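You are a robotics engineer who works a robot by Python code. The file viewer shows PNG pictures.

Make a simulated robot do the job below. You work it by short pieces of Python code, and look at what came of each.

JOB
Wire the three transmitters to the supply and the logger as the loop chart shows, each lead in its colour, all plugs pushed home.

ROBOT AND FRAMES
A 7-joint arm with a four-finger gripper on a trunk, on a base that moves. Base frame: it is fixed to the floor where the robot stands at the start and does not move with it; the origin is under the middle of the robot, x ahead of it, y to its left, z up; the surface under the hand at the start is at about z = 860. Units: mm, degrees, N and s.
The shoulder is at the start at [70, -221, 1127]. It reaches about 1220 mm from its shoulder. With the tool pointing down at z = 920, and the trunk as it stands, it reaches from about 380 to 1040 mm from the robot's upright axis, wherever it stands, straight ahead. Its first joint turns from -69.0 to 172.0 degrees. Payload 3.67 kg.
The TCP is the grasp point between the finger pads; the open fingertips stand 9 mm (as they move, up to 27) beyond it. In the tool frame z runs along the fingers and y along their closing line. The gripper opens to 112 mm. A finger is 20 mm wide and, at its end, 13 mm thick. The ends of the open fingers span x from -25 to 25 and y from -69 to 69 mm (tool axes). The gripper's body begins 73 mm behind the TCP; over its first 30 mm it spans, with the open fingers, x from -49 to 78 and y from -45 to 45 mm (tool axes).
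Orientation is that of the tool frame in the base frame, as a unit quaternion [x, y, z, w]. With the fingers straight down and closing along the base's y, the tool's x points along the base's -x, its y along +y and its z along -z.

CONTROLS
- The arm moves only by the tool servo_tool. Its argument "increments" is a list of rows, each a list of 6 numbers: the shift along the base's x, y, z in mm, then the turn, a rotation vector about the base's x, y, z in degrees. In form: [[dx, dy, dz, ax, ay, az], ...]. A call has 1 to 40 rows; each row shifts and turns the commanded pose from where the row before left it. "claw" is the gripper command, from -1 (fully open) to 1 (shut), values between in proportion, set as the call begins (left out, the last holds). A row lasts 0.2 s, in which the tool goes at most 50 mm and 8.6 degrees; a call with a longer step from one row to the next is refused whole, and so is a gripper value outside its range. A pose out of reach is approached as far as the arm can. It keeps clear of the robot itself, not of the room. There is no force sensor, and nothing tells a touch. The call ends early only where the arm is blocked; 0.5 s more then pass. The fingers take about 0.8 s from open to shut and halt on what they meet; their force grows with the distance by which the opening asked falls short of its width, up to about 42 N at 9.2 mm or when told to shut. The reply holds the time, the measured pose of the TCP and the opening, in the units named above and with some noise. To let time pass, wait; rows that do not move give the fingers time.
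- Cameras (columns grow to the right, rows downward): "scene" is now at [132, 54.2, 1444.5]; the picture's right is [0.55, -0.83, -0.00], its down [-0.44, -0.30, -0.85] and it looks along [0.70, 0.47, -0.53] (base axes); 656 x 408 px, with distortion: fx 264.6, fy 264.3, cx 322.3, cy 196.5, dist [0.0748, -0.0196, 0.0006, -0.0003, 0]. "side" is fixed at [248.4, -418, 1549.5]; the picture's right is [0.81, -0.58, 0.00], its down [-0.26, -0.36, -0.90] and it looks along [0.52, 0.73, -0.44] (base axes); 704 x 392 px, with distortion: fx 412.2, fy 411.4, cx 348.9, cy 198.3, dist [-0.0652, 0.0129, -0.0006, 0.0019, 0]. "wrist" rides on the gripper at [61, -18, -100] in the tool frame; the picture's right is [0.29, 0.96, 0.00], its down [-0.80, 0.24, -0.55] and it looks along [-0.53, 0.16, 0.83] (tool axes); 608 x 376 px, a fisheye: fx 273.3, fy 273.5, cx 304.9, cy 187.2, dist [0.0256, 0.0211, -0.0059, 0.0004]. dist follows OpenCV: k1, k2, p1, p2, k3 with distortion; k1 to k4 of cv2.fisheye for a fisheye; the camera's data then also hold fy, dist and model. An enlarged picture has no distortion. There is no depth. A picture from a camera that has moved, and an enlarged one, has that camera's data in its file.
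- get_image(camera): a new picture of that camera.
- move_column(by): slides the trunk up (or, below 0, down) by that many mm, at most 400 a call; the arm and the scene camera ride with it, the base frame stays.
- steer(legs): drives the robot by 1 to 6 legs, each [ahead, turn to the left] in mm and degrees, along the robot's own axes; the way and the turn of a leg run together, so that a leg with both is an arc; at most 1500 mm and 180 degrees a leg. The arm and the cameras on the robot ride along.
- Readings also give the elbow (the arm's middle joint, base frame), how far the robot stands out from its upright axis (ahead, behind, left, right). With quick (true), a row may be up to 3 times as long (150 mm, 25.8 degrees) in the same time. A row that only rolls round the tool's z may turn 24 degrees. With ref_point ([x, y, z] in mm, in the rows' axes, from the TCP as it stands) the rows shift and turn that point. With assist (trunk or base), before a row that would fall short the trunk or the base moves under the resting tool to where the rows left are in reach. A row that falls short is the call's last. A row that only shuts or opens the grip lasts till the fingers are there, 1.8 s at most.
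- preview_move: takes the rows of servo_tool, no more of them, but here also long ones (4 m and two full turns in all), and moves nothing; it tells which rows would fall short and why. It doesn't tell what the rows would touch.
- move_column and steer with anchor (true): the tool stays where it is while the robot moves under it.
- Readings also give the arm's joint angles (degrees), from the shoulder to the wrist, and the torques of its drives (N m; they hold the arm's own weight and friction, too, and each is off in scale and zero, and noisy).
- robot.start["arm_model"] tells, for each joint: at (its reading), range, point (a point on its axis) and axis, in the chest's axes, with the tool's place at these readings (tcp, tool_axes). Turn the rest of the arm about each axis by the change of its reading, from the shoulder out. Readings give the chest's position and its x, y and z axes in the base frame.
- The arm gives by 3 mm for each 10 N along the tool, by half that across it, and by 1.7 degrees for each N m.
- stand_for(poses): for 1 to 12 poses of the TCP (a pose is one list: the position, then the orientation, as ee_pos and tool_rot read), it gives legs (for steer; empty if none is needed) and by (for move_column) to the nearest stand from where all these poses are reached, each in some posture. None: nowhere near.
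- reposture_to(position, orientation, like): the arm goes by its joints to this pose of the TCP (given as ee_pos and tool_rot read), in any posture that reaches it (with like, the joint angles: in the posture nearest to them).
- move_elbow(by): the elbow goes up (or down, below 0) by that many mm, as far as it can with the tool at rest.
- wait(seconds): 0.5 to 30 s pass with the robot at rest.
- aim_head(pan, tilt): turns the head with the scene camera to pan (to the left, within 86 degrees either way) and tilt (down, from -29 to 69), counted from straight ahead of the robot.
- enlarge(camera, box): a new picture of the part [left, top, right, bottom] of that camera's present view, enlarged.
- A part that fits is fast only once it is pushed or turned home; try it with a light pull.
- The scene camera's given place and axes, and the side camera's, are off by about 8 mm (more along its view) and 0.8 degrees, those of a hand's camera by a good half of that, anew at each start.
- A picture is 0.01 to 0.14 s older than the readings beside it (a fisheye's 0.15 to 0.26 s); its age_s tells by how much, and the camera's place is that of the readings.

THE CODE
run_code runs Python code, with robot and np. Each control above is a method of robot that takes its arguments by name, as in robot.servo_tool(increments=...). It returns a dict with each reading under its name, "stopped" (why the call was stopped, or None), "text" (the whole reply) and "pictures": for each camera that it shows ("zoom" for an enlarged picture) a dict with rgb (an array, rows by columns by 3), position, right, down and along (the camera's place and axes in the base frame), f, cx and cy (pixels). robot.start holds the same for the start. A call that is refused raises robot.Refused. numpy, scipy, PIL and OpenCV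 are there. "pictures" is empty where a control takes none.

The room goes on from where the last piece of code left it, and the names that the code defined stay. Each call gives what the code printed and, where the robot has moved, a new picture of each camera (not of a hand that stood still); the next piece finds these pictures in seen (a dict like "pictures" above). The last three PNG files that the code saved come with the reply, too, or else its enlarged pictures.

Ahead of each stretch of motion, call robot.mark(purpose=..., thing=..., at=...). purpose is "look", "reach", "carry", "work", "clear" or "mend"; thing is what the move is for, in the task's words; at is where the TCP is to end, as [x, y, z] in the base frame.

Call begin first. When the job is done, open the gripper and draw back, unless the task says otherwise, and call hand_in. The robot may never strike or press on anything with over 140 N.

Request:
begin()

```text
The code runs in /workdir/runs/start0.
time_s: 0.0
ee_pos: [591.1, 49.6, 1416.4]
tool_rot: [0.0, 1.0, 0.0, 0.0]
grip_width: 112.1
joint angles: [169.4, 2.7, 35.5, 86.7, -8.3, -86.2, 35.3]
joint torques: [32.36, 8.48, 1.0, -18.48, 0.14, -0.25, -0.01]
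elbow: [195.8, -225.2, 1632.3]
trunk travel left (down, up): [-575.0, 265.0]
robot x, y, heading: [2.1, 0.9, 0.1]
stands out: [646.0, 280.0, 300.0, 308.0]
chest position: [0.5, 0.3, 1126.9]
chest axes: [[1.0, 0.0, -0.0001], [0.0, 1.0, 0.0002], [0.0001, -0.0002, 1.0]]
head pan, tilt: [33.7, 32.2]
at 0 s; pictures: scene, wrist, side
```

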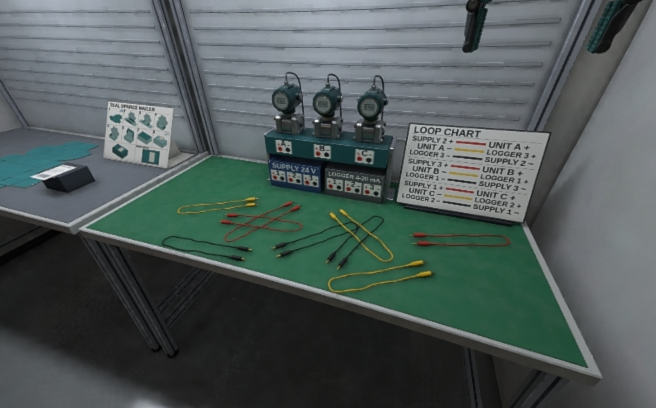

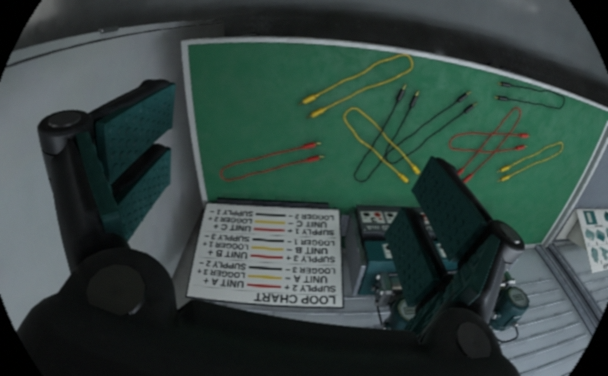

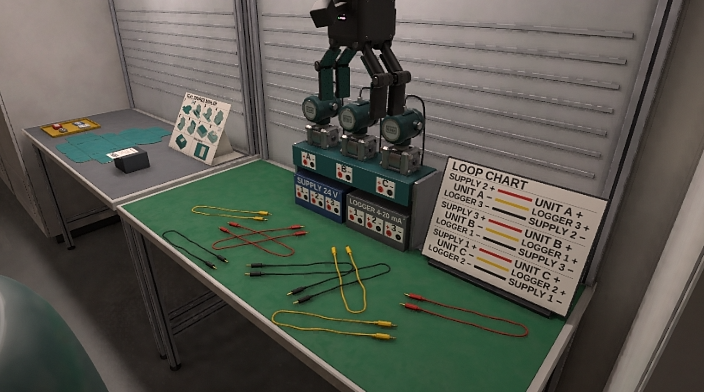

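```python
import json, pickle
from PIL import Image
print(robot.start.keys())
print(robot.start['arm_model'])
for k,v in robot.start['pictures'].items():
    print(k,{a:(b if a!='rgb' else b.shape) for a,b in v.items()})
r=robot.enlarge(camera='side',box=[410,145,620,325]); z1=r['pictures']['zoom']; print(r['text'])
print({a:(b if a!='rgb' else b.shape) for a,b in z1.items()})
r=robot.enlarge(camera='side',box=[280,130,440,260]); z2=r['pictures']['zoom']
r=robot.enlarge(camera='scene',box=[255,120,405,215]); z3=r['pictures']['zoom']
```

```text
dict_keys(['stopped', 'text', 'time_s', 'ee_pos', 'tool_rot', 'grip_width', 'joint angles', 'joint torques', 'elbow', 'trunk travel left (down, up)', 'robot x, y, heading', 'stands out', 'chest position', 'chest axes', 'head pan, tilt', 'pictures', 'arm_model'])
{'at': [169.39, 2.7, 35.54, 86.66, -8.33, -86.24, 35.32], 'range': [[-66.0, 170.0], [-23.0, 147.0], [-147.0, 147.0], [2.0, 144.0], [-164.0, 164.0], [-115.0, 115.0], [-172.0, 172.0]], 'point': [[69.9, -136.0, 0.1], [69.9, -221.3, 0.1], [98.5, -228.6, 153.3], [194.8, -224.4, 506.2], [324.9, -138.8, 532.3], [590.7, 49.5, 510.9], [590.7, 49.5, 455.9]], 'axis': [[0.0, -1.0, 0.0002], [0.9829, 0.0, -0.1839], [0.1837, -0.0468, 0.9819], [-0.5643, 0.8129, 0.1444], [0.8142, 0.5768, -0.0654], [0.5781, -0.816, 0.0002], [0.0002, -0.0001, -1.0]], 'slides': [False, False, False, False, False, False, False], 'tcp': [590.7, 49.5, 289.4], 'tool_axes': [[-1.0, 0.0, -0.0002], [0.0, 1.0, -0.0001], [0.0002, -0.0001, -1.0]]}
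scene {'position': array([ 132. ,   54.2, 1444.5]), 'right': array([ 5.541e-01, -8.324e-01, -2.000e-04]), 'down': array([-0.4442, -0.2955, -0.8458]), 'along': array([ 0.704 ,  0.4688, -0.5335]), 'f': 264.6, 'cx': 322.3, 'cy': 196.5, 'fy': 264.3, 'dist': array([ 0.0748, -0.0196,  0.0006, -0.0003,  0.    ]), 'model': 'radial', 'age_s': 0.127, 'rgb': (408, 656, 3)}
wrist {'position': array([ 531.9,   30.8, 1516.7]), 'right': array([-0.2892,  0.9573,  0.0011]), 'down': array([0.7975, 0.2402, 0.5534]), 'along': array([ 0.5294,  0.161 , -0.833 ]), 'f': 273.3, 'cx': 304.9, 'cy': 187.2, 'fy': 273.5, 'dist': array([ 0.0256,  0.0211, -0.0059,  0.0004]), 'model': 'fisheye', 'age_s': 0.205, 'rgb': (376, 608, 3)}
side {'position': array([ 248.4, -418. , 1549.5]), 'right': array([ 0.8143, -0.5804,  0.    ]), 'down': array([-0.2565, -0.3598, -0.8971]), 'along': array([ 0.5207,  0.7305, -0.4418]), 'f': 412.2, 'cx': 348.9, 'cy': 198.3, 'fy': 411.4, 'dist': array([-0.0652,  0.0129, -0.0006,  0.0019,  0.    ]), 'model': 'radial', 'age_s': 0.13, 'rgb': (392, 704, 3)}
2.10 times; it has an f, cx and cy of its own
{'position': array([ 248.4, -418. , 1549.5]), 'right': array([ 0.8143, -0.5804,  0.    ]), 'down': array([-0.2565, -0.3598, -0.8971]), 'along': array([ 0.5207,  0.7305, -0.4418]), 'f': 866.8, 'cx': -5.9, 'cy': 114.9, 'age_s': 0.13, 'rgb': (390, 704, 3)}
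at 0 s; pictures: 002_zoom.png, 003_zoom.png, 004_zoom.png
```

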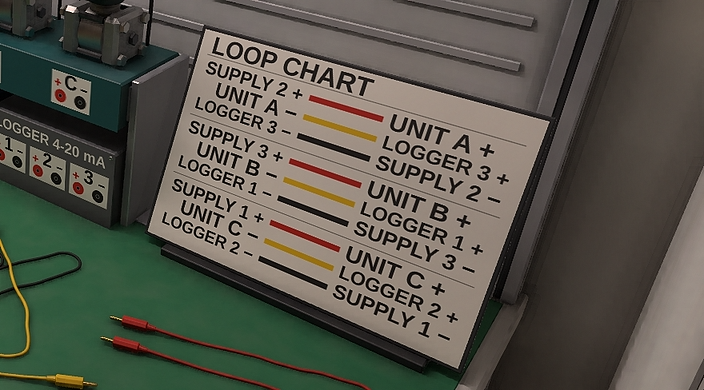

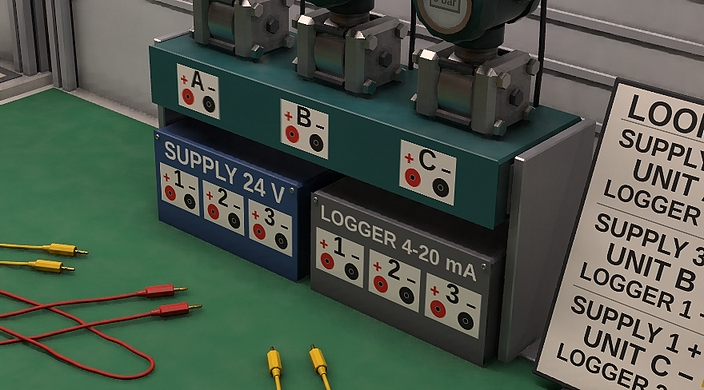

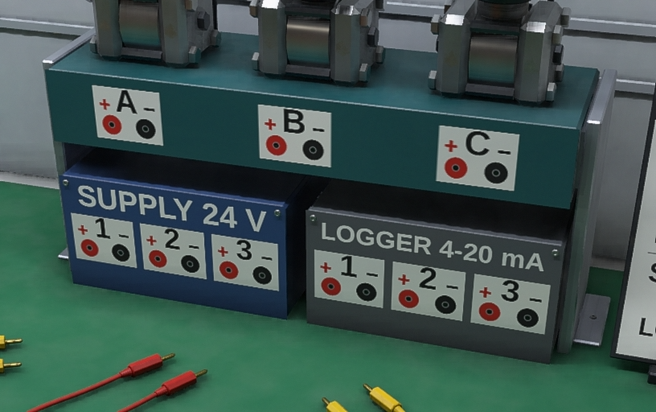

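```python
import cv2, os
from scipy.spatial.transform import Rotation as Rot
from scipy.optimize import least_squares
def Z(cam,box):
    r=robot.enlarge(camera=cam,box=box); return r['pictures']['zoom']
def save(p,name,scale=1):
    a=p['rgb'] if isinstance(p,dict) else p
    im=Image.fromarray(a)
    if scale!=1: im=im.resize((int(im.width*scale),int(im.height*scale)),Image.BICUBIC)
    im.save(name)
def ray(p,uv):
    u,v=uv
    x=(u-p['cx'])/p['f']; y=(v-p['cy'])/p.get('fy',p['f'])
    m=p.get('model')
    if m=='radial':
        K=np.eye(3); q=cv2.undistortPointsIter(np.array([[[x,y]]],float),K,p['dist'],None,None,(3,50,1e-10))[0,0]; x,y=q
        d=np.array([x,y,1.])
    elif m=='fisheye':
        td=np.hypot(x,y); th=td; k=p['dist']
        for _ in range(30):
            f=th*(1+k[0]*th**2+k[1]*th**4+k[2]*th**6+k[3]*th**8)-td
            df=1+3*k[0]*th**2+5*k[1]*th**4+7*k[2]*th**6+9*k[3]*th**8
            th-=f/df
        s=np.sin(th)/max(td,1e-12); d=np.array([x*s,y*s,np.cos(th)])
    else: d=np.array([x,y,1.])
    w=d[0]*np.array(p['right'])+d[1]*np.array(p['down'])+d[2]*np.array(p['along'])
    return np.array(p['position'],float),w/np.linalg.norm(w)
def proj(p,P):
    P=np.atleast_2d(np.array(P,float))-p['position']
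    X=P@p['right'];Y=P@p['down'];Zz=P@p['along']
    m=p.get('model')
    if m=='fisheye':
        r=np.hypot(X,Y); th=np.arctan2(r,Zz);k=p['dist']
        td=th*(1+k[0]*th**2+k[1]*th**4+k[2]*th**6+k[3]*th**8)
        x=X/np.maximum(r,1e-9)*td;y=Y/np.maximum(r,1e-9)*td
    else:
        x=X/Zz;y=Y/Zz
        if m=='radial':
            k1,k2,p1,p2,k3=p['dist'];r2=x*x+y*y;c=1+k1*r2+k2*r2**2+k3*r2**3
            x,y=x*c+2*p1*x*y+p2*(r2+2*x*x),y*c+p1*(r2+2*y*y)+2*p2*x*y
    return np.squeeze(np.stack([p['f']*x+p['cx'],p.get('fy',p['f'])*y+p['cy']],-1))
def onz(p,uv,z):
    o,d=ray(p,uv); return o+d*(z-o[2])/d[2]
def tri(obs):
    A=np.zeros((3,3));b=np.zeros(3);rs=[ray(p,uv) for p,uv in obs]
    for o,d in rs:
        M=np.eye(3)-np.outer(d,d);A+=M;b+=M@o
    P=np.linalg.solve(A,b)
    return P,[round(float(np.linalg.norm(np.cross(P-o,d))),1) for o,d in rs]
np.set_printoptions(precision=1,suppress=True)
print(os.getcwd())
za=Z('scene',[150,185,320,285]); zb=Z('scene',[260,195,440,305]); zc=Z('scene',[390,205,540,295])
for z in (za,zb,zc): print(z['f'],z['cx'],z['cy'])
```

```text
/workdir/runs/start0
1049.4 664.8 54.3
974.0 228.1 11.2
1215.0 -306.6 -36.1
at 0 s; pictures: 005_zoom.png, 006_zoom.png, 007_zoom.png
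```

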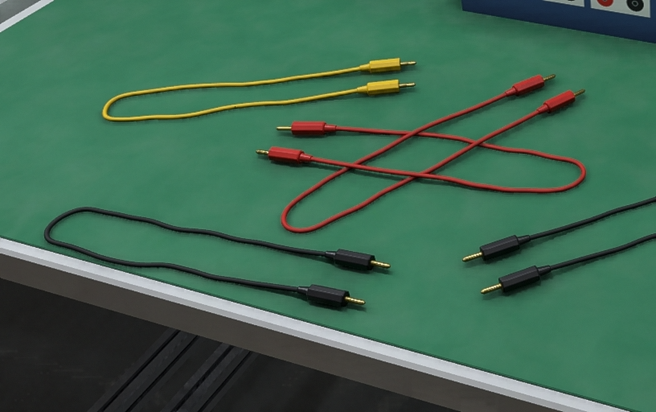

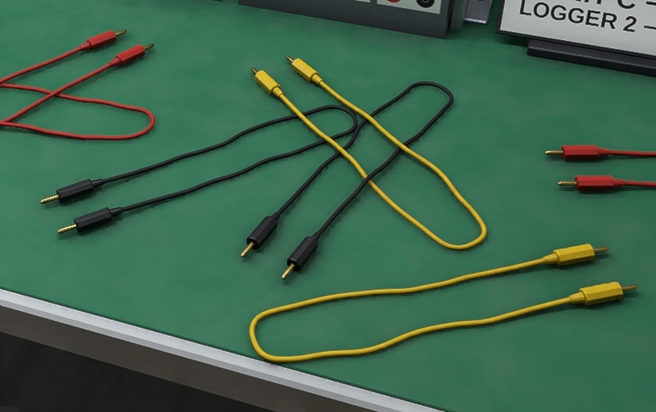

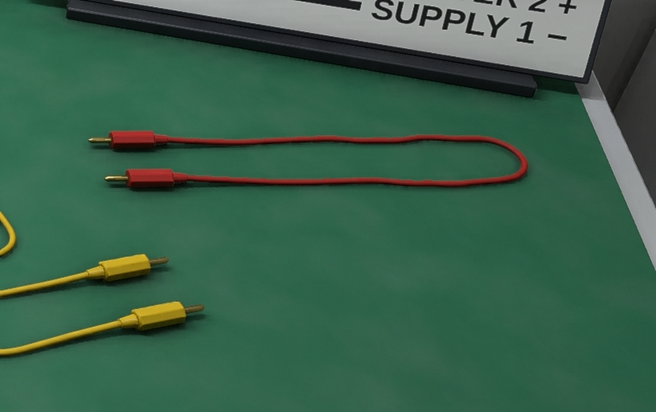

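```python
sa=Z('side',[150,185,330,285]); sb=Z('side',[235,235,425,345]); sc=Z('side',[370,265,550,365])
for z in (sa,sb,sc): print(z['f'],z['cx'],z['cy'])
```

```text
1574.6 776.1 51.6
1431.3 419.5 -127.9
1544.5 -72.8 -251.1
at 0 s; pictures: 008_zoom.png, 009_zoom.png, 010_zoom.png
```

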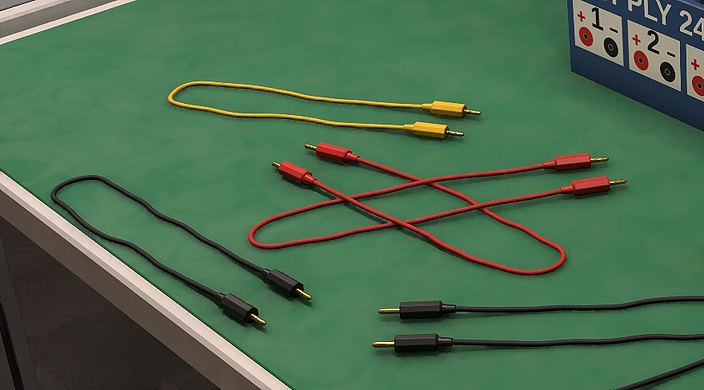

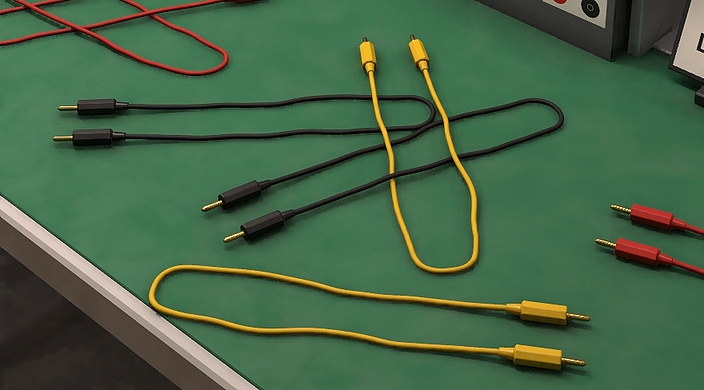

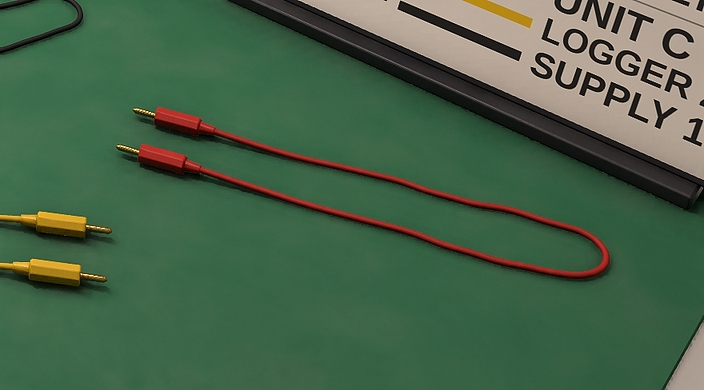

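```python
sock_side={'A+':(189,98),'A-':(209,103.5),'B+':(292,133.5),'B-':(316,141),'C+':(412,178),'C-':(440,187.5),
'S1+':(170,194),'S1-':(190,201),'S2+':(212,212),'S2-':(234,221),'S3+':(258,231),'S3-':(281.5,240.5),
'L1+':(327,261),'L1-':(352,271.5),'L2+':(380,284),'L2-':(407,295.5),'L3+':(438,309),'L3-':(466,321)}
sock_scene={'A+':(112,125),'A-':(145.5,129),'B+':(276,145),'B-':(313,150),'C+':(455.5,168),'C-':(495.5,173),
'S1+':(89.5,247.5),'S1-':(120,253),'S2+':(158,258),'S2-':(190,263.5),'S3+':(229,270),'S3-':(262,274.5),
'L1+':(331,286),'L1-':(367,292),'L2+':(409,298.5),'L2-':(446,304.5),'L3+':(490,311),'L3-':(528,317.5)}
for k in sock_side:
    print(k,*tri([(z2,sock_side[k]),(z3,sock_scene[k])]))
tips={'Y1a':[(za,(415,63)),(sa,(481,113))],'Y1b':[(za,(415,85)),(sa,(464,134))],
'R1a':[(za,(555,75)),(sa,(608,158))],'R1b':[(za,(585,91)),(sa,(626,181))],
'R2a':[(za,(276,128)),(sa,(304,145))],'R2b':[(za,(256,152)),(sa,(272,163))],
'K1a':[(za,(390,266)),(sa,(311,298))],'K1b':[(za,(364,303)),(sa,(266,324))],
'K2a':[(zb,(41,202)),(sb,(59,108))],'K2b':[(zb,(58,232)),(sb,(53,139))],
'K3a':[(zb,(242,256)),(sb,(202,209))],'K3b':[(zb,(283,278)),(sb,(224,240))],
'Y2a':[(zb,(252,69)),(sb,(364,37))],'Y2b':[(zb,(288,56)),(sb,(412,35))],
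'Y3a':[(zb,(608,249)),(sb,(590,318))],'Y3b':[(zb,(637,288)),(sb,(586,364))],
'R3a':[(zc,(89,140)),(sc,(133,110))],'R3b':[(zc,(105,179)),(sc,(117,147))]}
for k in tips: print(k,*tri(tips[k]))
wa=Z('wrist',[200,40,420,200]); wb=Z('wrist',[400,60,590,200]); wc=Z('wrist',[340,170,480,300])
for z in (wa,wb,wc): print({a:b for a,b in z.items() if a!='rgb'})
```

```text
A+ [ 924.5  799.7 1010.2] [0.9, 0.9]
A- [ 928.9  760.  1014.2] [1.6, 1.6]
B+ [ 953.6  622.4 1019.1] [0.3, 0.3]
B- [ 959.9  585.5 1021. ] [0.1, 0.1]
C+ [ 985.9  452.7 1023.2] [2.8, 2.8]
C- [ 993.4  417.8 1024.1] [3.0, 3.0]
S1+ [907.7 831.7 872.6] [2.3, 2.3]
S1- [916.6 796.9 873.3] [3.1, 3.1]
S2+ [919.2 747.3 879.3] [1.4, 1.4]
S2- [930.1 714.3 877.7] [1.2, 1.2]
S3+ [934.5 668.  882.3] [1.2, 1.2]
S3- [946.3 635.9 880.8] [0.4, 0.4]
L1+ [958.7 562.5 883.8] [0.6, 0.6]
L1- [967.  526.7 884.3] [0.9, 0.9]
L2+ [972.9 484.1 887.2] [1.6, 1.6]
L2- [982.7 449.8 886.5] [2.2, 2.2]
L3+ [990.6 408.4 888.3] [3.0, 3.0]
L3- [999.  374.1 888.2] [3.3, 3.3]
Y1a [779.4 809.7 835.2] [4.9, 4.9]
Y1b [745.6 775.  838.9] [5.3, 5.3]
R1a [830.4 656.8 844.3] [2.2, 2.2]
R1b [821.9 611.  846. ] [2.0, 2.0]
R2a [614.8 831.1 842.8] [7.0, 7.0]
R2b [579.8 816.2 842.6] [7.4, 7.4]
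K1a [529.7 582.9 856. ] [4.9, 4.9]
K1b [490.3 569.7 856.3] [5.3, 5.3]
K2a [565.9 537.7 856.5] [3.9, 3.9]
K2b [545.1 499.  858.6] [3.3, 3.3]
K3a [601.7 353.5 862.2] [1.0, 1.0]
K3b [598.4 313.4 863.5] [0.5, 0.5]
Y2a [836.9 493.5 850.3] [0.8, 0.8]
Y2b [875.1 472.5 850.9] [0.7, 0.7]
Y3a [765.9 109.3 861.5] [3.9, 3.9]
Y3b [735.9  79.3 862.4] [4.0, 4.0]
R3a [858.  190.4 858.1] [4.5, 4.5]
R3b [822.8 167.5 858.7] [4.3, 4.3]
{'position': array([ 531.9,   30.8, 1516.7]), 'right': array([-0.3,  1. ,  0. ]), 'down': array([0.8, 0.2, 0.6]), 'along': array([ 0.5,  0.2, -0.8]), 'f': 650.9, 'cx': 288.2, 'cy': 492.0, 'age_s': 0.205}
{'position': array([ 531.9,   30.8, 1516.7]), 'right': array([-0.3,  1. ,  0. ]), 'down': array([0.8, 0.2, 0.6]), 'along': array([ 0.5,  0.2, -0.8]), 'f': 441.6, 'cx': -159.9, 'cy': 459.4, 'age_s': 0.205}
{'position': array([ 531.9,   30.8, 1516.7]), 'right': array([-0.3,  1. ,  0. ]), 'down': array([0.8, 0.2, 0.6]), 'along': array([ 0.5,  0.2, -0.8]), 'f': 935.8, 'cx': -120.9, 'cy': 103.1, 'age_s': 0.205}
at 0 s; pictures: 011_zoom.png, 012_zoom.png, 013_zoom.png
```

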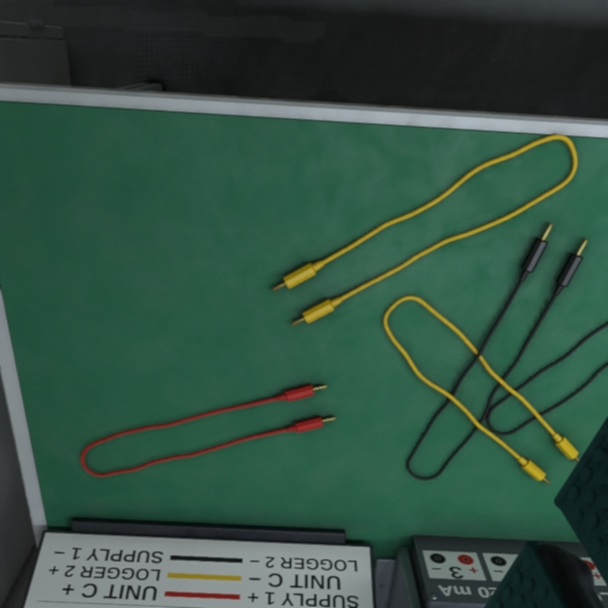

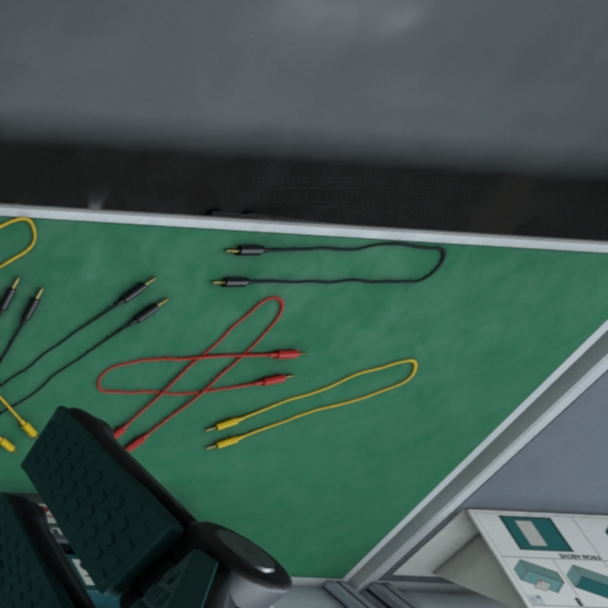

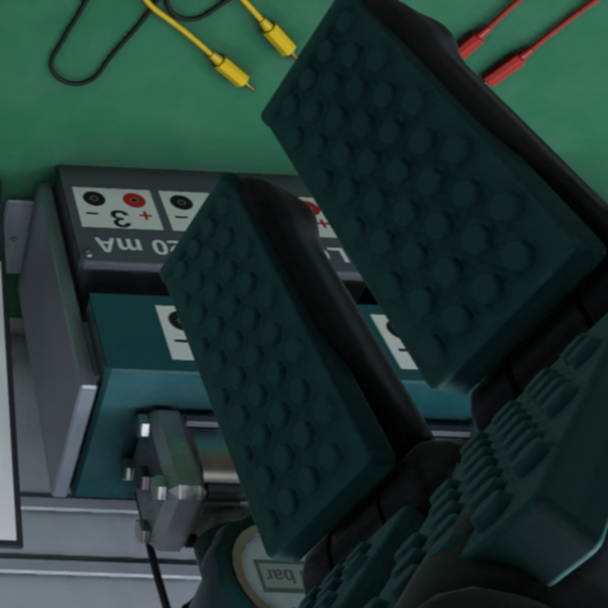

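```python
tips['Y3b'].append((wa,(273,289))); tips['Y3a'].append((wa,(292,323)))
tips['R3b'].append((wa,(327,386))); tips['R3a'].append((wa,(336,419)))
tips['K3b'].append((wa,(550,224))); tips['K3a'].append((wa,(586,239)))
tips['Y2b'].append((wc,(255,91)))
tips['K1b'].append((wb,(225,250.5))); tips['K1a'].append((wb,(211,282)))
tips['K2b'].append((wb,(155,277))); tips['K2a'].append((wb,(168,298.5)))
tips['R2b'].append((wb,(305,353))); tips['R2a'].append((wb,(294,375.5)))
tips['Y1b'].append((wb,(206,430.5))); tips['Y1a'].append((wb,(207,448.5)))
socko={k:[(z2,sock_side[k]),(z3,sock_scene[k])] for k in sock_side}
socko['L3-'].append((wc,(94,199)));socko['L3+'].append((wc,(134,200.5)));socko['L2-'].append((wc,(181,202)))
def camname(p):
    pos=np.array(p['position'])
    if np.linalg.norm(pos-[248.4,-418,1549.5])<1: return 'side'
    if np.linalg.norm(pos-[132,54.2,1444.5])<1: return 'scene'
    return 'wrist'
def corr(p,c):
    # c: dpos(cam axes), drot (cam axes, rad)
    q=dict(p);R=np.stack([p['right'],p['down'],p['along']],1)
    q['position']=np.array(p['position'])+R@c[:3]
    R2=R@Rot.from_rotvec(c[3:]).as_matrix()
    q['right'],q['down'],q['along']=R2.T
    return q
names=['scene','side','wrist']
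tk=list(tips);sk=list(socko)
def unpack(x):
    C={n:x[6*i:6*i+6]*[1,1,1,.001,.001,.001] for i,n in enumerate(names)}
    zt,z1_,z2_=x[18:21]
    T={k:np.r_[x[21+2*i:23+2*i],zt] for i,k in enumerate(tk)}
    o=21+2*len(tk)
    S={k:np.r_[x[o+2*i:o+2+2*i],z1_ if k[0] in 'ABC' else z2_] for i,k in enumerate(sk)}
    return C,T,S
def res(x):
    C,T,S=unpack(x);r=[]
    for D,O,s in((T,tips,1.2),(S,socko,0.8)):
        for k in D:
            for p,uv in O[k]:
                r+=list((proj(corr(p,C[camname(p)]),D[k])-uv)/s)
    for n in names:
        s=.55 if n=='wrist' else 1
        r+=list(C[n]/(s*np.array([5,5,8,.008,.008,.008])))
    r.append((x[18]-867)/5)
    return np.array(r)
x0=np.r_[np.zeros(18),867,1020,885,np.concatenate([tri(tips[k])[0][:2] for k in tk]),np.concatenate([tri(socko[k])[0][:2] for k in sk])]
sol=least_squares(res,x0,loss='soft_l1')
C0,T0,S0=unpack(sol.x)
print(np.sqrt(np.mean(sol.fun**2)),sol.x[:21])
for k in T0: print(k,T0[k])
for k in S0: print(k,S0[k])
```

```text
0.4674703877280856 [   1.1    1.1   -5.7   -5.2    7.8   22.     0.4    0.6   -3.4   -2.9
   -9.2   -9.5    0.9    0.3    2.7   -1.4   -2.7   -0.8  869.  1041.4
  907.9]
Y1a [741.2 753.7 869. ]
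Y1b [712.1 726.1 869. ]
R1a [796.8 618.  869. ]
R1b [790.2 576.1 869. ]
R2a [590.5 786.  869. ]
R2b [557. 772. 869.]
K1a [515.1 562.6 869. ]
K1b [476.7 550.6 869. ]
K2a [550.5 518.9 869. ]
K2b [531.3 483.  869. ]
K3a [588.5 342.1 869. ]
K3b [586.1 303.2 869. ]
Y2a [808.2 466.9 869. ]
Y2b [845.1 447.  869. ]
Y3a [747.9  99.5 869. ]
Y3b [719.7  70.7 869. ]
R3a [835.5 177.2 869. ]
R3b [801.7 155.3 869. ]
A+ [ 868.5  729.1 1041.4]
A- [ 877.1  697.6 1041.4]
B+ [ 906.9  575.2 1041.4]
B- [ 914.9  542.1 1041.4]
C+ [ 943.2  418.8 1041.4]
C- [ 951.5  386.3 1041.4]
S1+ [858.2 767.2 907.9]
S1- [866.8 735.2 907.9]
S2+ [875.7 695.8 907.9]
S2- [884.1 662.7 907.9]
S3+ [893.1 623.9 907.9]
S3- [902.6 591.7 907.9]
L1+ [917.6 524.8 907.9]
L1- [925.9 491.1 907.9]
L2+ [934.8 452.8 907.9]
L2- [943.1 418.9 907.9]
L3+ [952.8 380.6 907.9]
L3- [960.9 347.6 907.9]
at 0 s; pictures: none, as the robot has not moved
```

```python
g1=Z('side',[290,0,430,130])
p1=Z('side',[345,300,425,350])
p2=Z('side',[340,195,420,255])
print(g1['f'],p1['f'],p2['f'])
```

```text
1206.9 3138.6 2669.0
at 0 s; pictures: 014_zoom.png, 015_zoom.png, 016_zoom.png
```

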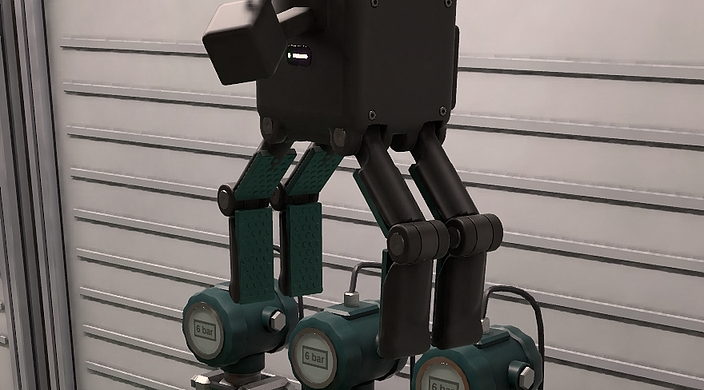

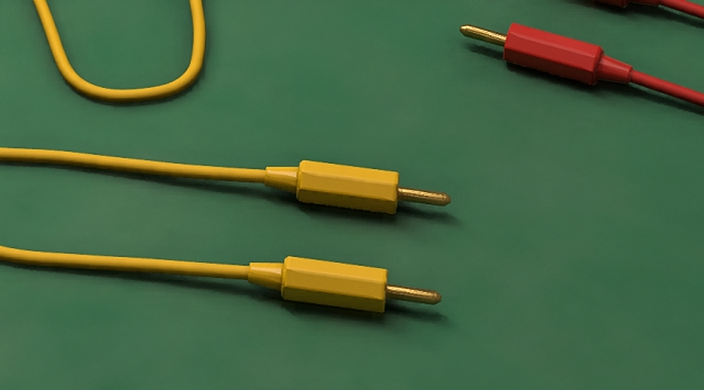

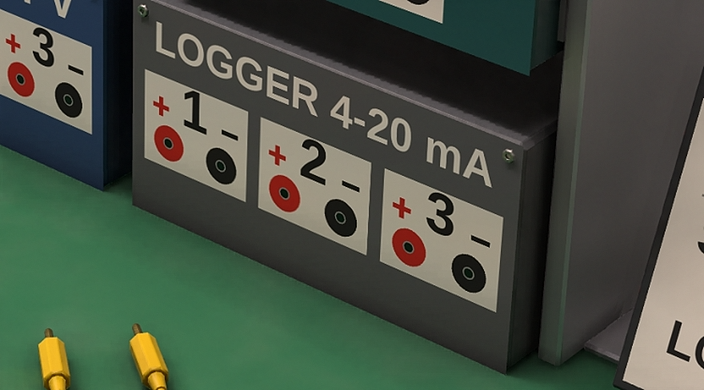

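```python
def cc(p): 
    return corr(p,C0[camname(p)])
q=cc(p1)
for pts in [[(451,200),(398,194),(299,182),(266,176)],[(441,298),(386,291),(284,278),(249,272)],[(460,30),(507,40),(600,64),(631,74)]]:
    P=[onz(q,u,868.5) for u in pts]
    print([round(np.linalg.norm(P[i+1]-P[i]),1) for i in range(3)],P[0],P[2], 'mm/px',np.dot(P[0]-q['position'],q['along'])/q['f'])
save(p1['rgb'][140:330,230:470],'a.png',4)
# table edges
qs=cc(robot.start['pictures']['scene'])
for u in [(80,229),(212,155),(601,379),(527,224)]: print(onz(qs,u,860))
# box bottom
q=cc(p2)
print(onz(q,(133,206),860),onz(q,(508,372),860))
g2=Z('scene',[440,0,656,70])
g3=Z('wrist',[20,50,220,290])
```

```text
[np.float64(15.9), np.float64(29.9), np.float64(10.2)] [749.1  99.2 868.5] [716.1 131.  868.5] mm/px 0.30034426638934675
[np.float64(15.9), np.float64(29.7), np.float64(10.3)] [720.9  71.1 868.5] [688.3 102.9 868.5] mm/px 0.2891579659894371
[np.float64(15.3), np.float64(30.3), np.float64(10.2)] [801.3 155.1 868.5] [827.4 117.8 868.5] mm/px 0.3219438431071141
[ 298.4 1145.5  860. ]
[ 940.5 1293.5  860. ]
[ 630.9 -244.9  860. ]
[1112.2 -131.7  860. ]
[914.7 551.2 860. ] [972.  329.2 860. ]
at 0 s; pictures: a.png
```

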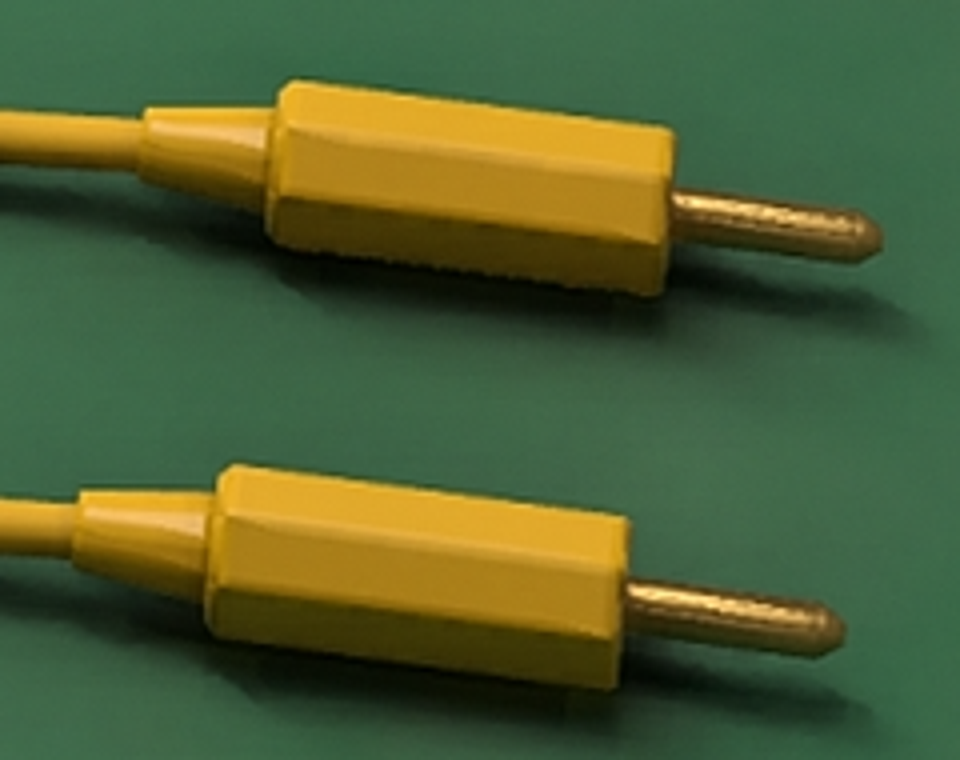

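```python
t1=Z('side',[290,85,440,185]); t2=Z('scene',[258,62,398,152])
st=robot.start
def toolT(r):
    return np.array(r['ee_pos'],float),Rot.from_quat(r['tool_rot']).as_matrix()
def drawbox(img,p,pos,R,lo,hi,col,sc=1):
    c=np.array([[x,y,z] for x in(lo[0],hi[0]) for y in (lo[1],hi[1]) for z in (lo[2],hi[2])],float)
    uv=(proj(p,pos+c@R.T)+.5)*sc-.5
    for i in range(8):
        for j in range(i):
            if bin(i^j).count('1')==1: cv2.line(img,tuple(np.round(uv[i]).astype(int)),tuple(np.round(uv[j]).astype(int)),col,1,cv2.LINE_AA)
pos,R=toolT(st)
img=cv2.resize(np.clip(g1['rgb'].astype(float)*1.8,0,255).astype(np.uint8),None,fx=2,fy=2,interpolation=cv2.INTER_CUBIC)
q=cc(g1)
drawbox(img,q,pos,R,(-49,-45,-170),(49,45,-73),(255,0,0),2)
for sx in(-1,1):
    for sy in(-1,1): drawbox(img,q,pos,R,(5*sx,56*sy,-30),(25*sx,69*sy,9),(255,255,0),2)
save(img,'a.png'); save(t1,'b.png',1.6); save(t2,'c.png',1.6)
```

```text
at 0 s; pictures: a.png, b.png, c.png
```

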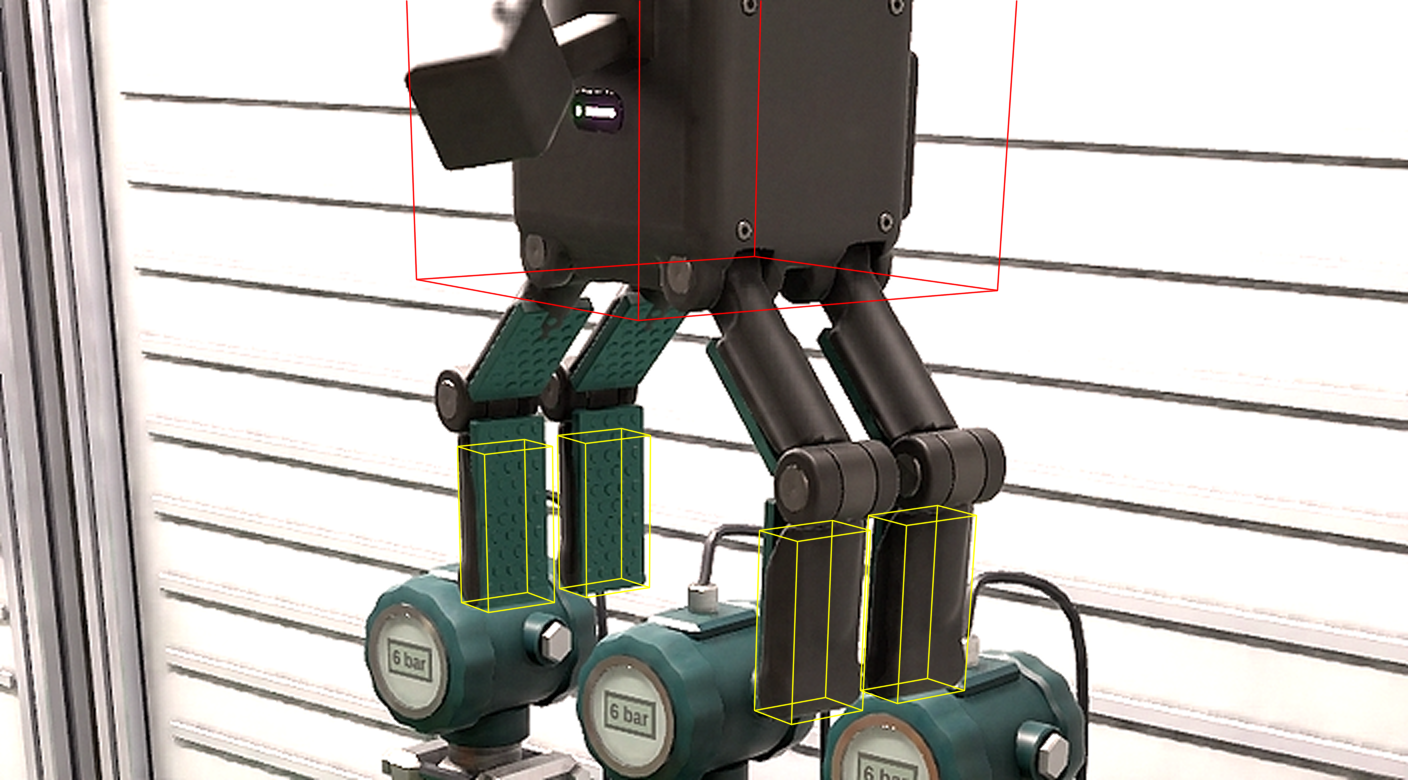

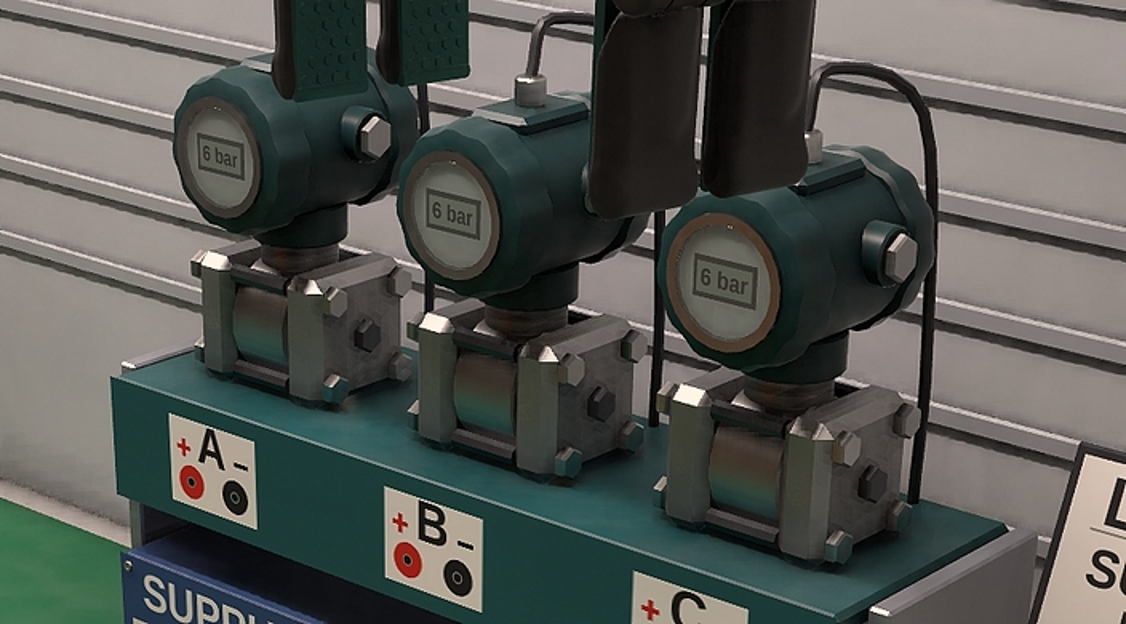

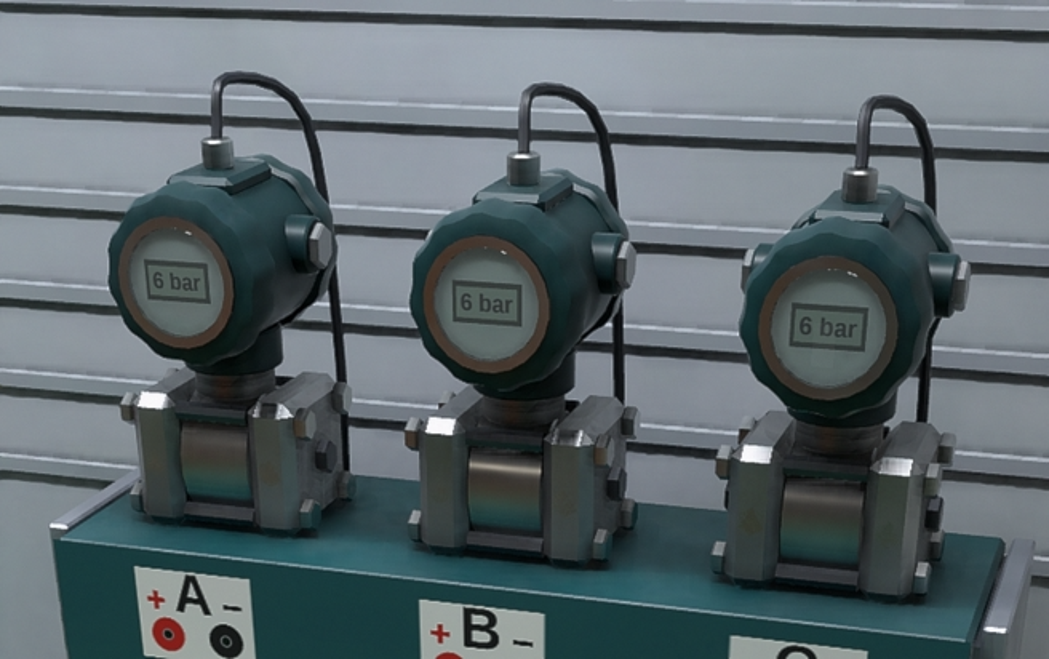

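```python
Sall=np.array([S0[k][:2] for k in S0]); m=Sall.mean(0); u,s,vt=np.linalg.svd(Sall-m)
es=vt[0]*np.sign(-vt[0][1]); en=np.array([-es[1],es[0]])
ES=np.r_[es,0];EN=np.r_[en,0];EZ=np.array([0,0,1.])
O=np.r_[m+es*((S0['S1+'][:2]-m)@es),0]
print(np.degrees(np.arctan2(en[1],en[0])),O)
def pan(P): P=np.array(P)-O; return np.array([P@EN,P@ES,P[2]])
def unpan(p): return O+p[0]*EN+p[1]*ES+p[2]*EZ
for k in S0: print(k,pan(S0[k]))
for a,b in [((221,157),(178,282)),((453,215),(487,302)),((725,282),(829,328))]:
    P,e=tri([(cc(t1),np.array(a)/1.6),(cc(t2),np.array(b)/1.6)]);print('disp',pan(P),e)
P,e=tri([(cc(t1),np.array((112,378))/1.6),(cc(t2),np.array((55,541))/1.6)]);print('corner',pan(P),e)
P,e=tri([(cc(t1),np.array((835,619))/1.6),(cc(t2),np.array((967,641))/1.6)]);print('corner',pan(P),e)
for k in T0: print(k,pan(T0[k]))
for u in [(80,229),(212,155),(601,379),(527,224)]: print('table',pan(onz(qs,u,860)))
for u in [(397,203),(408,124),(525,222),(550,132)]: print('chart',pan(onz(qs,u,860)))
# top-down ortho view from the scene camera's enlargements
def ortho(ps,n0,n1,s0,s1,z,res=1.0):
    nn,ss=np.meshgrid(np.arange(n1,n0,-res),np.arange(s0,s1,res),indexing='ij')
    P=O+nn[...,None]*EN+ss[...,None]*ES+z*EZ
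    out=np.zeros(nn.shape+(3,),np.uint8)
    for p in ps:
        uv=proj(p,P.reshape(-1,3)).reshape(nn.shape+(2,)).astype(np.float32)
        h,w=p['rgb'].shape[:2]
        ok=(uv[...,0]>=0)&(uv[...,0]<w-1)&(uv[...,1]>=0)&(uv[...,1]<h-1)&((P-p['position'])@p['along']>0)
        im=cv2.remap(p['rgb'],uv[...,0],uv[...,1],cv2.INTER_CUBIC)
        out[ok]=im[ok]
    return out
def grid(im,n0,n1,s0,s1,res,step=50):
    im=im.copy()
    for n in np.arange(np.ceil(n0/step)*step,n1,step):
        y=int((n1-n)/res); cv2.line(im,(0,y),(8,y),(255,255,255),1); cv2.putText(im,str(int(n)),(10,y+4),0,.4,(255,255,255),1)
    for s in np.arange(np.ceil(s0/step)*step,s1,step):
        x=int((s-s0)/res); cv2.line(im,(x,0),(x,8),(255,255,255),1); cv2.putText(im,str(int(s)),(x-12,20),0,.4,(255,255,255),1)
        for n in np.arange(np.ceil(n0/step)*step,n1,step): cv2.circle(im,(x,int((n1-n)/res)),1,(255,255,255),-1)
    return im
im=ortho([qs,cc(za),cc(zb),cc(zc)],-520,60,-400,950,866,0.9)
save(grid(im,-520,60,-400,950,0.9),'a.png')
```

```text
13.62590252560876 [859.1 767.4   0. ]
A+ [   0.1   39.4 1041.4]
A- [   1.1   72.1 1041.4]
B+ [   1.2  198.  1041.4]
B- [   1.1  232.1 1041.4]
C+ [  -0.4  358.6 1041.4]
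C- [   0.1  392.2 1041.4]
S1+ [ -0.9   0.  907.9]
S1- [ -0.1  33.2 907.9]
S2+ [ -0.7  73.5 907.9]
S2- [ -0.3 107.7 907.9]
S3+ [ -0.7 147.5 907.9]
S3- [  0.9 181.  907.9]
L1+ [ -0.3 249.5 907.9]
L1- [ -0.2 284.3 907.9]
L2+ [ -0.5 323.6 907.9]
L2- [ -0.5 358.5 907.9]
L3+ [ -0.1 398.  907.9]
L3- [  0.  431.9 907.9]
disp [  14.1   56.9 1221.1] [0.1, 0.1]
disp [  14.6  216.1 1221.1] [0.6, 0.6]
disp [  15.2  375.9 1220.4] [0.2, 0.2]
corner [   0.9  -23.4 1086.6] [0.1, 0.1]
corner [   3.1  453.3 1086.1] [0.7, 0.7]
Y1a [-117.8  -14.5  869. ]
Y1b [-152.6    5.5  869. ]
R1a [-95.7 130.5 869. ]
R1b [-112.   169.7  869. ]
R2a [-256.7  -81.3  869. ]
R2b [-292.5  -75.6  869. ]
K1a [-382.6  118.   869. ]
K1b [-422.7  120.6  869. ]
K2a [-358.4  168.9  869. ]
K2b [-385.6  199.2  869. ]
K3a [-363.1  349.6  869. ]
K3b [-374.6  386.9  869. ]
Y2a [-120.2  280.1  869. ]
Y2b [-89.1 308.1 869. ]
Y3a [-265.4  622.9  869. ]
Y3b [-299.6  644.2  869. ]
R3a [-161.9  568.1  869. ]
R3b [-200.   581.4  869. ]
table [-455.8 -499.6  860. ]
table [ 203.  -492.1  860. ]
table [-460.2  930.1  860. ]
table [ 34.2 933.4 860. ]
chart [ 31.3 512.1 860. ]
chart [1059.   481.5  860. ]
chart [ 44.6 930.3 860. ]
chart [1089.1 1290.4  860. ]
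at 0 s; pictures: a.png
```

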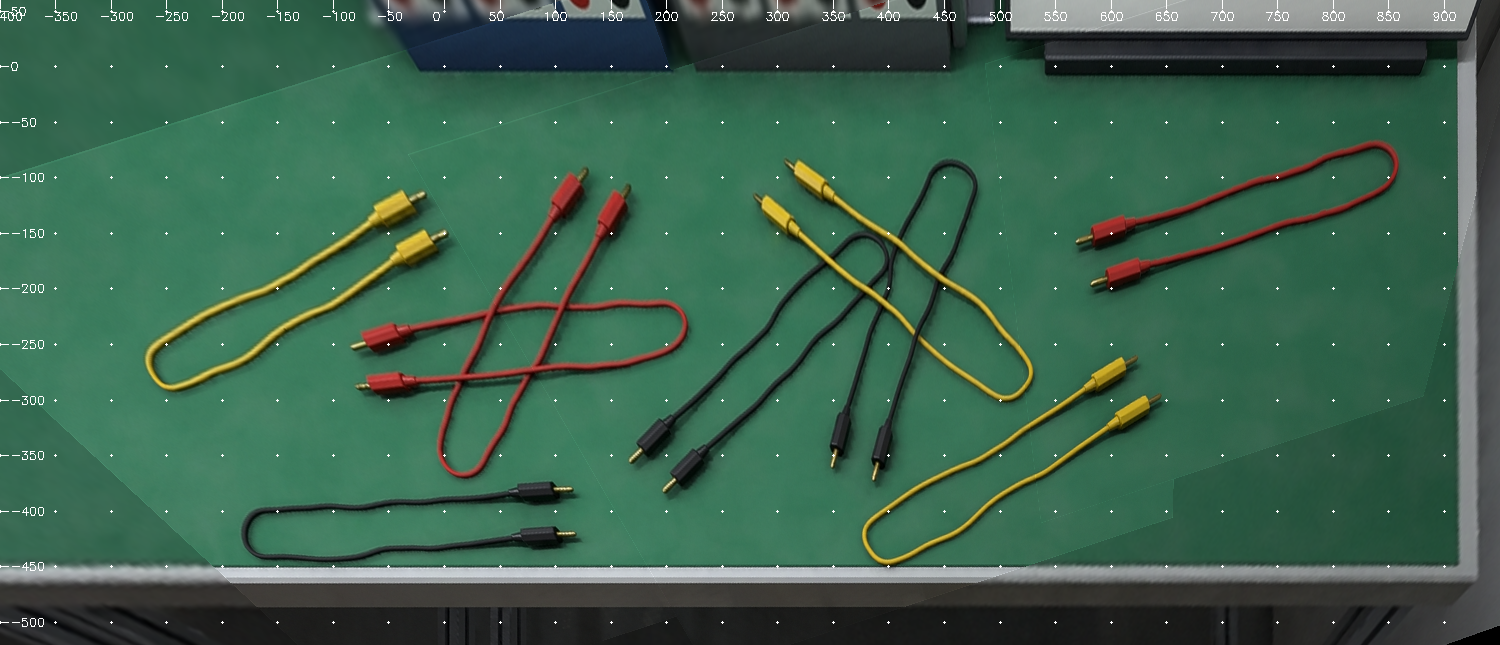

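```python
AM=robot.start['arm_model']
q0=np.radians(AM['at']);PT=np.array(AM['point']);AX=np.array(AM['axis']);AX/=np.linalg.norm(AX,axis=1)[:,None]
RNG=np.radians(AM['range'])
def fk(q):
    R=np.eye(3);t=np.zeros(3);pts=[];axs=[]
    for i in range(7):
        p=R@PT[i]+t;a=R@AX[i];pts.append(p);axs.append(a)
        Ri=Rot.from_rotvec(a*(q[i]-q0[i])).as_matrix()
        R=Ri@R;t=Ri@(t-p)+p
    return R@np.array(AM['tcp'])+t,R@np.array(AM['tool_axes']).T,np.array(pts),np.array(axs)
def Rtool(yaw,tilt=5.,roll=0.):
    # yaw: pin direction from the panel normal (left positive); tilt: lean back; roll: lean to the right about the pin
    a=np.radians(yaw);d=np.cos(a)*EN-np.sin(a)*ES;l=np.cross(EZ,d)
    R=np.stack([-d,l,-EZ],1)
    R=Rot.from_rotvec(-l*np.radians(tilt)).as_matrix()@R
    return Rot.from_rotvec(d*np.radians(roll)).as_matrix()@R
print(Rtool(0)[:,2]@EN)
def ik(pos,R,qi,ref=None):
    def f(q):
        p,Rr,pts,_=fk(q)
        return np.r_[(p-pos),200*Rot.from_matrix(Rr@R.T).as_rotvec(),(q-qi)*1.0]
    s=least_squares(f,np.clip(qi,RNG[:,0]+1e-3,RNG[:,1]-1e-3),bounds=(RNG[:,0],RNG[:,1]))
    return s.x,np.linalg.norm(s.fun[:6])
def tochest(stand,pos,R):
    n,s,h,zc_=stand
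    c=unpan([n,s,zc_]);Rc=Rot.from_rotvec([0,0,np.radians(h)+np.arctan2(EN[1],EN[0])]).as_matrix()
    return Rc.T@(pos-c),Rc.T@R,c,Rc
poses={'S1+':([-45,0,930],0),'L3-':([-45,432,930],0),'A+':([-45,40,1063],0),'C-':([-45,392,1063],0),
'Y1':([-170,-50,888],-60),'R1':([-150,110,888],-28),'R2':([-280,-25,888],104),'K1':([-420,65,888],-88),'K2':([-320,205,888],138),
'K3':([-320,395,888],169),'Y2':([-150,320,888],48),'Y3':([-330,600,888],-57),'R3':([-150,620,888],105)}
for stand in [(-850,120,0,1127),(-850,120,0,1300),(-870,200,25,1127),(-870,200,25,1250)]:
    print(stand)
    for k,(p,y) in poses.items():
        pc,Rc_,c,Rc=tochest(stand,unpan(p),Rtool(y))
        qi=np.radians([125,35,10,80,0,-45,-y*0.9])
        q,e=ik(pc,Rc_,qi)
        print('  ',k,np.degrees(q).round(),round(e,1),pan(c+Rc@fk(q)[2][3]).round())
r=robot.preview_move(increments=[[0,-200,-400,0,0,0]]);print(r)
```

```text
0.08715574274765817
(-850, 120, 0, 1127)
   S1+ [135. -19.  17.  84.  -2. -43.  27.] 0.0 [-409.  160. 1446.]
   L3- [138.  11.   1.  96. -13. -37.   3.] 0.0 [-412.  440. 1483.]
   A+ [143. -13.  19.  84.  -4. -53.  25.] 0.0 [-453.  210. 1511.]
   C- [147.   9.   4.  94. -13. -49.   6.] 0.0 [-471.  424. 1539.]
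   Y1 [139. -23.  26.  96. -10. -39. 102.] 0.0 [-446.  123. 1462.]
   R1 [142. -17.  14. 106.   1. -29.  49.] 0.0 [-445.  181. 1493.]
   R2 [145. -18.  30. 113.   3. -27. -72.] 0.0 [-477.  162. 1512.]
   K1 [159. -23.  34. 133.   6. -20. 122.] 0.0 [-583.  119. 1556.]
   K2 [ 148.   -2.   16.  130.   -7.  -22. -117.] 0.0 [-475.  314. 1549.]
   K3 [ 150.   11.   -2.  131.  -19.  -24. -158.] 0.0 [-490.  439. 1549.]
   Y2 [141.   6.   5. 112. -10. -26. -39.] 0.0 [-427.  392. 1507.]
   Y3 [152.  16. -24. 128. -15. -16.  43.] 0.0 [-518.  501. 1548.]
   R3 [ 142.   31.   -7.  100.  -23.  -42. -112.] 0.0 [-477.  610. 1456.]
(-850, 120, 0, 1300)
   S1+ [121. -23.  12.  81.  -2. -32.  27.] 0.0 [-353.  131. 1513.]
   L3- [123.  10.  -0.  94. -11. -24.   1.] 0.0 [-332.  430. 1551.]
   A+ [133. -18.  15.  87.  -2. -39.  25.] 0.0 [-393.  176. 1608.]
   C- [135.   8.   2.  97. -12. -33.   5.] 0.0 [-389.  410. 1638.]
   Y1 [121. -23.  24.  91. -30. -31. 118.] 0.0 [-357.  124. 1514.]
   R1 [125. -22.   8. 102.   5. -17.  46.] 0.0 [-366.  141. 1545.]
   R2 [127. -23.  24. 109.  -8. -14. -64.] 0.0 [-383.  124. 1559.]
   K1 [131. -23.  28. 127. -49. -11. 172.] 16.3 [-404.  122. 1588.]
   K2 [ 128.   -8.   11.  125.   -2.   -5. -123.] 0.0 [-351.  265. 1586.]
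   K3 [ 128.    7.   -3.  126.  -14.   -7. -162.] 0.0 [-350.  408. 1587.]
   Y2 [124.   4.   4. 108.  -7. -13. -43.] 0.0 [-329.  373. 1559.]
   Y3 [130.  20. -20. 124. -11.   1.  40.] 0.0 [-388.  534. 1585.]
   R3 [ 124.   32.   -3.   96.  -23.  -30. -113.] 0.0 [-397.  620. 1518.]
(-870, 200, 25, 1127)
   S1+ [136.  -5.   1.  92.   0. -39.  29.] 0.0 [-383.  164. 1473.]
   L3- [149.  21. -22. 107.  -9. -31.   2.] 0.0 [-375.  437. 1518.]
   A+ [146.  -1.   1.  92.  -3. -49.  29.] 0.0 [-429.  224. 1539.]
   C- [158.  17. -20. 105. -10. -44.   6.] 0.0 [-448.  425. 1573.]
   Y1 [138. -17.   5. 101.   7. -36.  94.] 0.0 [-453.   83. 1475.]
   R1 [142.  -6.  -3. 114.   5. -25.  50.] 0.0 [-419.  177. 1512.]
   R2 [145.  -8.  14. 118.   7. -24. -70.] 0.0 [-451.  160. 1525.]
   K1 [156. -19.  17. 137.  20. -19. 117.] 0.0 [-582.  108. 1558.]
   K2 [ 151.    6.   -2.  137.   -1.  -16. -116.] 0.0 [-436.  307. 1564.]
   K3 [ 157.   17.  -24.  140.  -13.  -18. -160.] 0.0 [-441.  427. 1568.]
   Y2 [148.  16. -15. 122.  -5. -20. -40.] 0.0 [-385.  388. 1532.]
   Y3 [162.  23. -51. 138. -11.  -9.  39.] 0.0 [-468.  507. 1567.]
   R3 [ 160.   36.  -40.  111.  -15.  -34. -118.] 0.0 [-425.  597. 1498.]
(-870, 200, 25, 1250)
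   S1+ [126.  -7.  -0.  91.   3. -30.  28.] 0.0 [-340.  131. 1523.]
   L3- [137.  24. -20. 106.  -7. -21.   1.] 0.0 [-304.  430. 1568.]
   A+ [138.  -3.   0.  95.  -0. -38.  27.] 0.0 [-384.  189. 1611.]
   C- [148.  19. -20. 108.  -8. -32.   5.] 0.0 [-379.  411. 1648.]
   Y1 [127. -19.   2.  99.  10. -28.  92.] 0.0 [-409.   43. 1518.]
   R1 [129.  -6.  -3. 111.   9. -16.  47.] 0.0 [-354.  142. 1550.]
   R2 [132. -10.  12. 116.  10. -13. -74.] 0.0 [-387.  110. 1562.]
   K1 [138. -21.  14. 134.  27.  -5. 110.] 0.0 [-482.   47. 1586.]
   K2 [ 135.    7.   -1.  134.    2.   -3. -121.] 0.0 [-330.  264. 1587.]
   K3 [ 139.   21.  -21.  137.  -11.   -3. -162.] 0.0 [-319.  407. 1590.]
   Y2 [135.  19. -12. 119.  -3.  -9. -42.] 0.0 [-300.  373. 1568.]
   Y3 [147.  33. -45. 135. -12.   5.  40.] 0.0 [-356.  543. 1588.]
   R3 [ 148.   44.  -34.  109.  -17.  -24. -117.] 0.0 [-357.  617. 1540.]
{'stopped': None, 'text': 'every row is in reach', 'every row is in reach': '', 'pictures': {}}
at 0 s; pictures: scene, wrist, side
```

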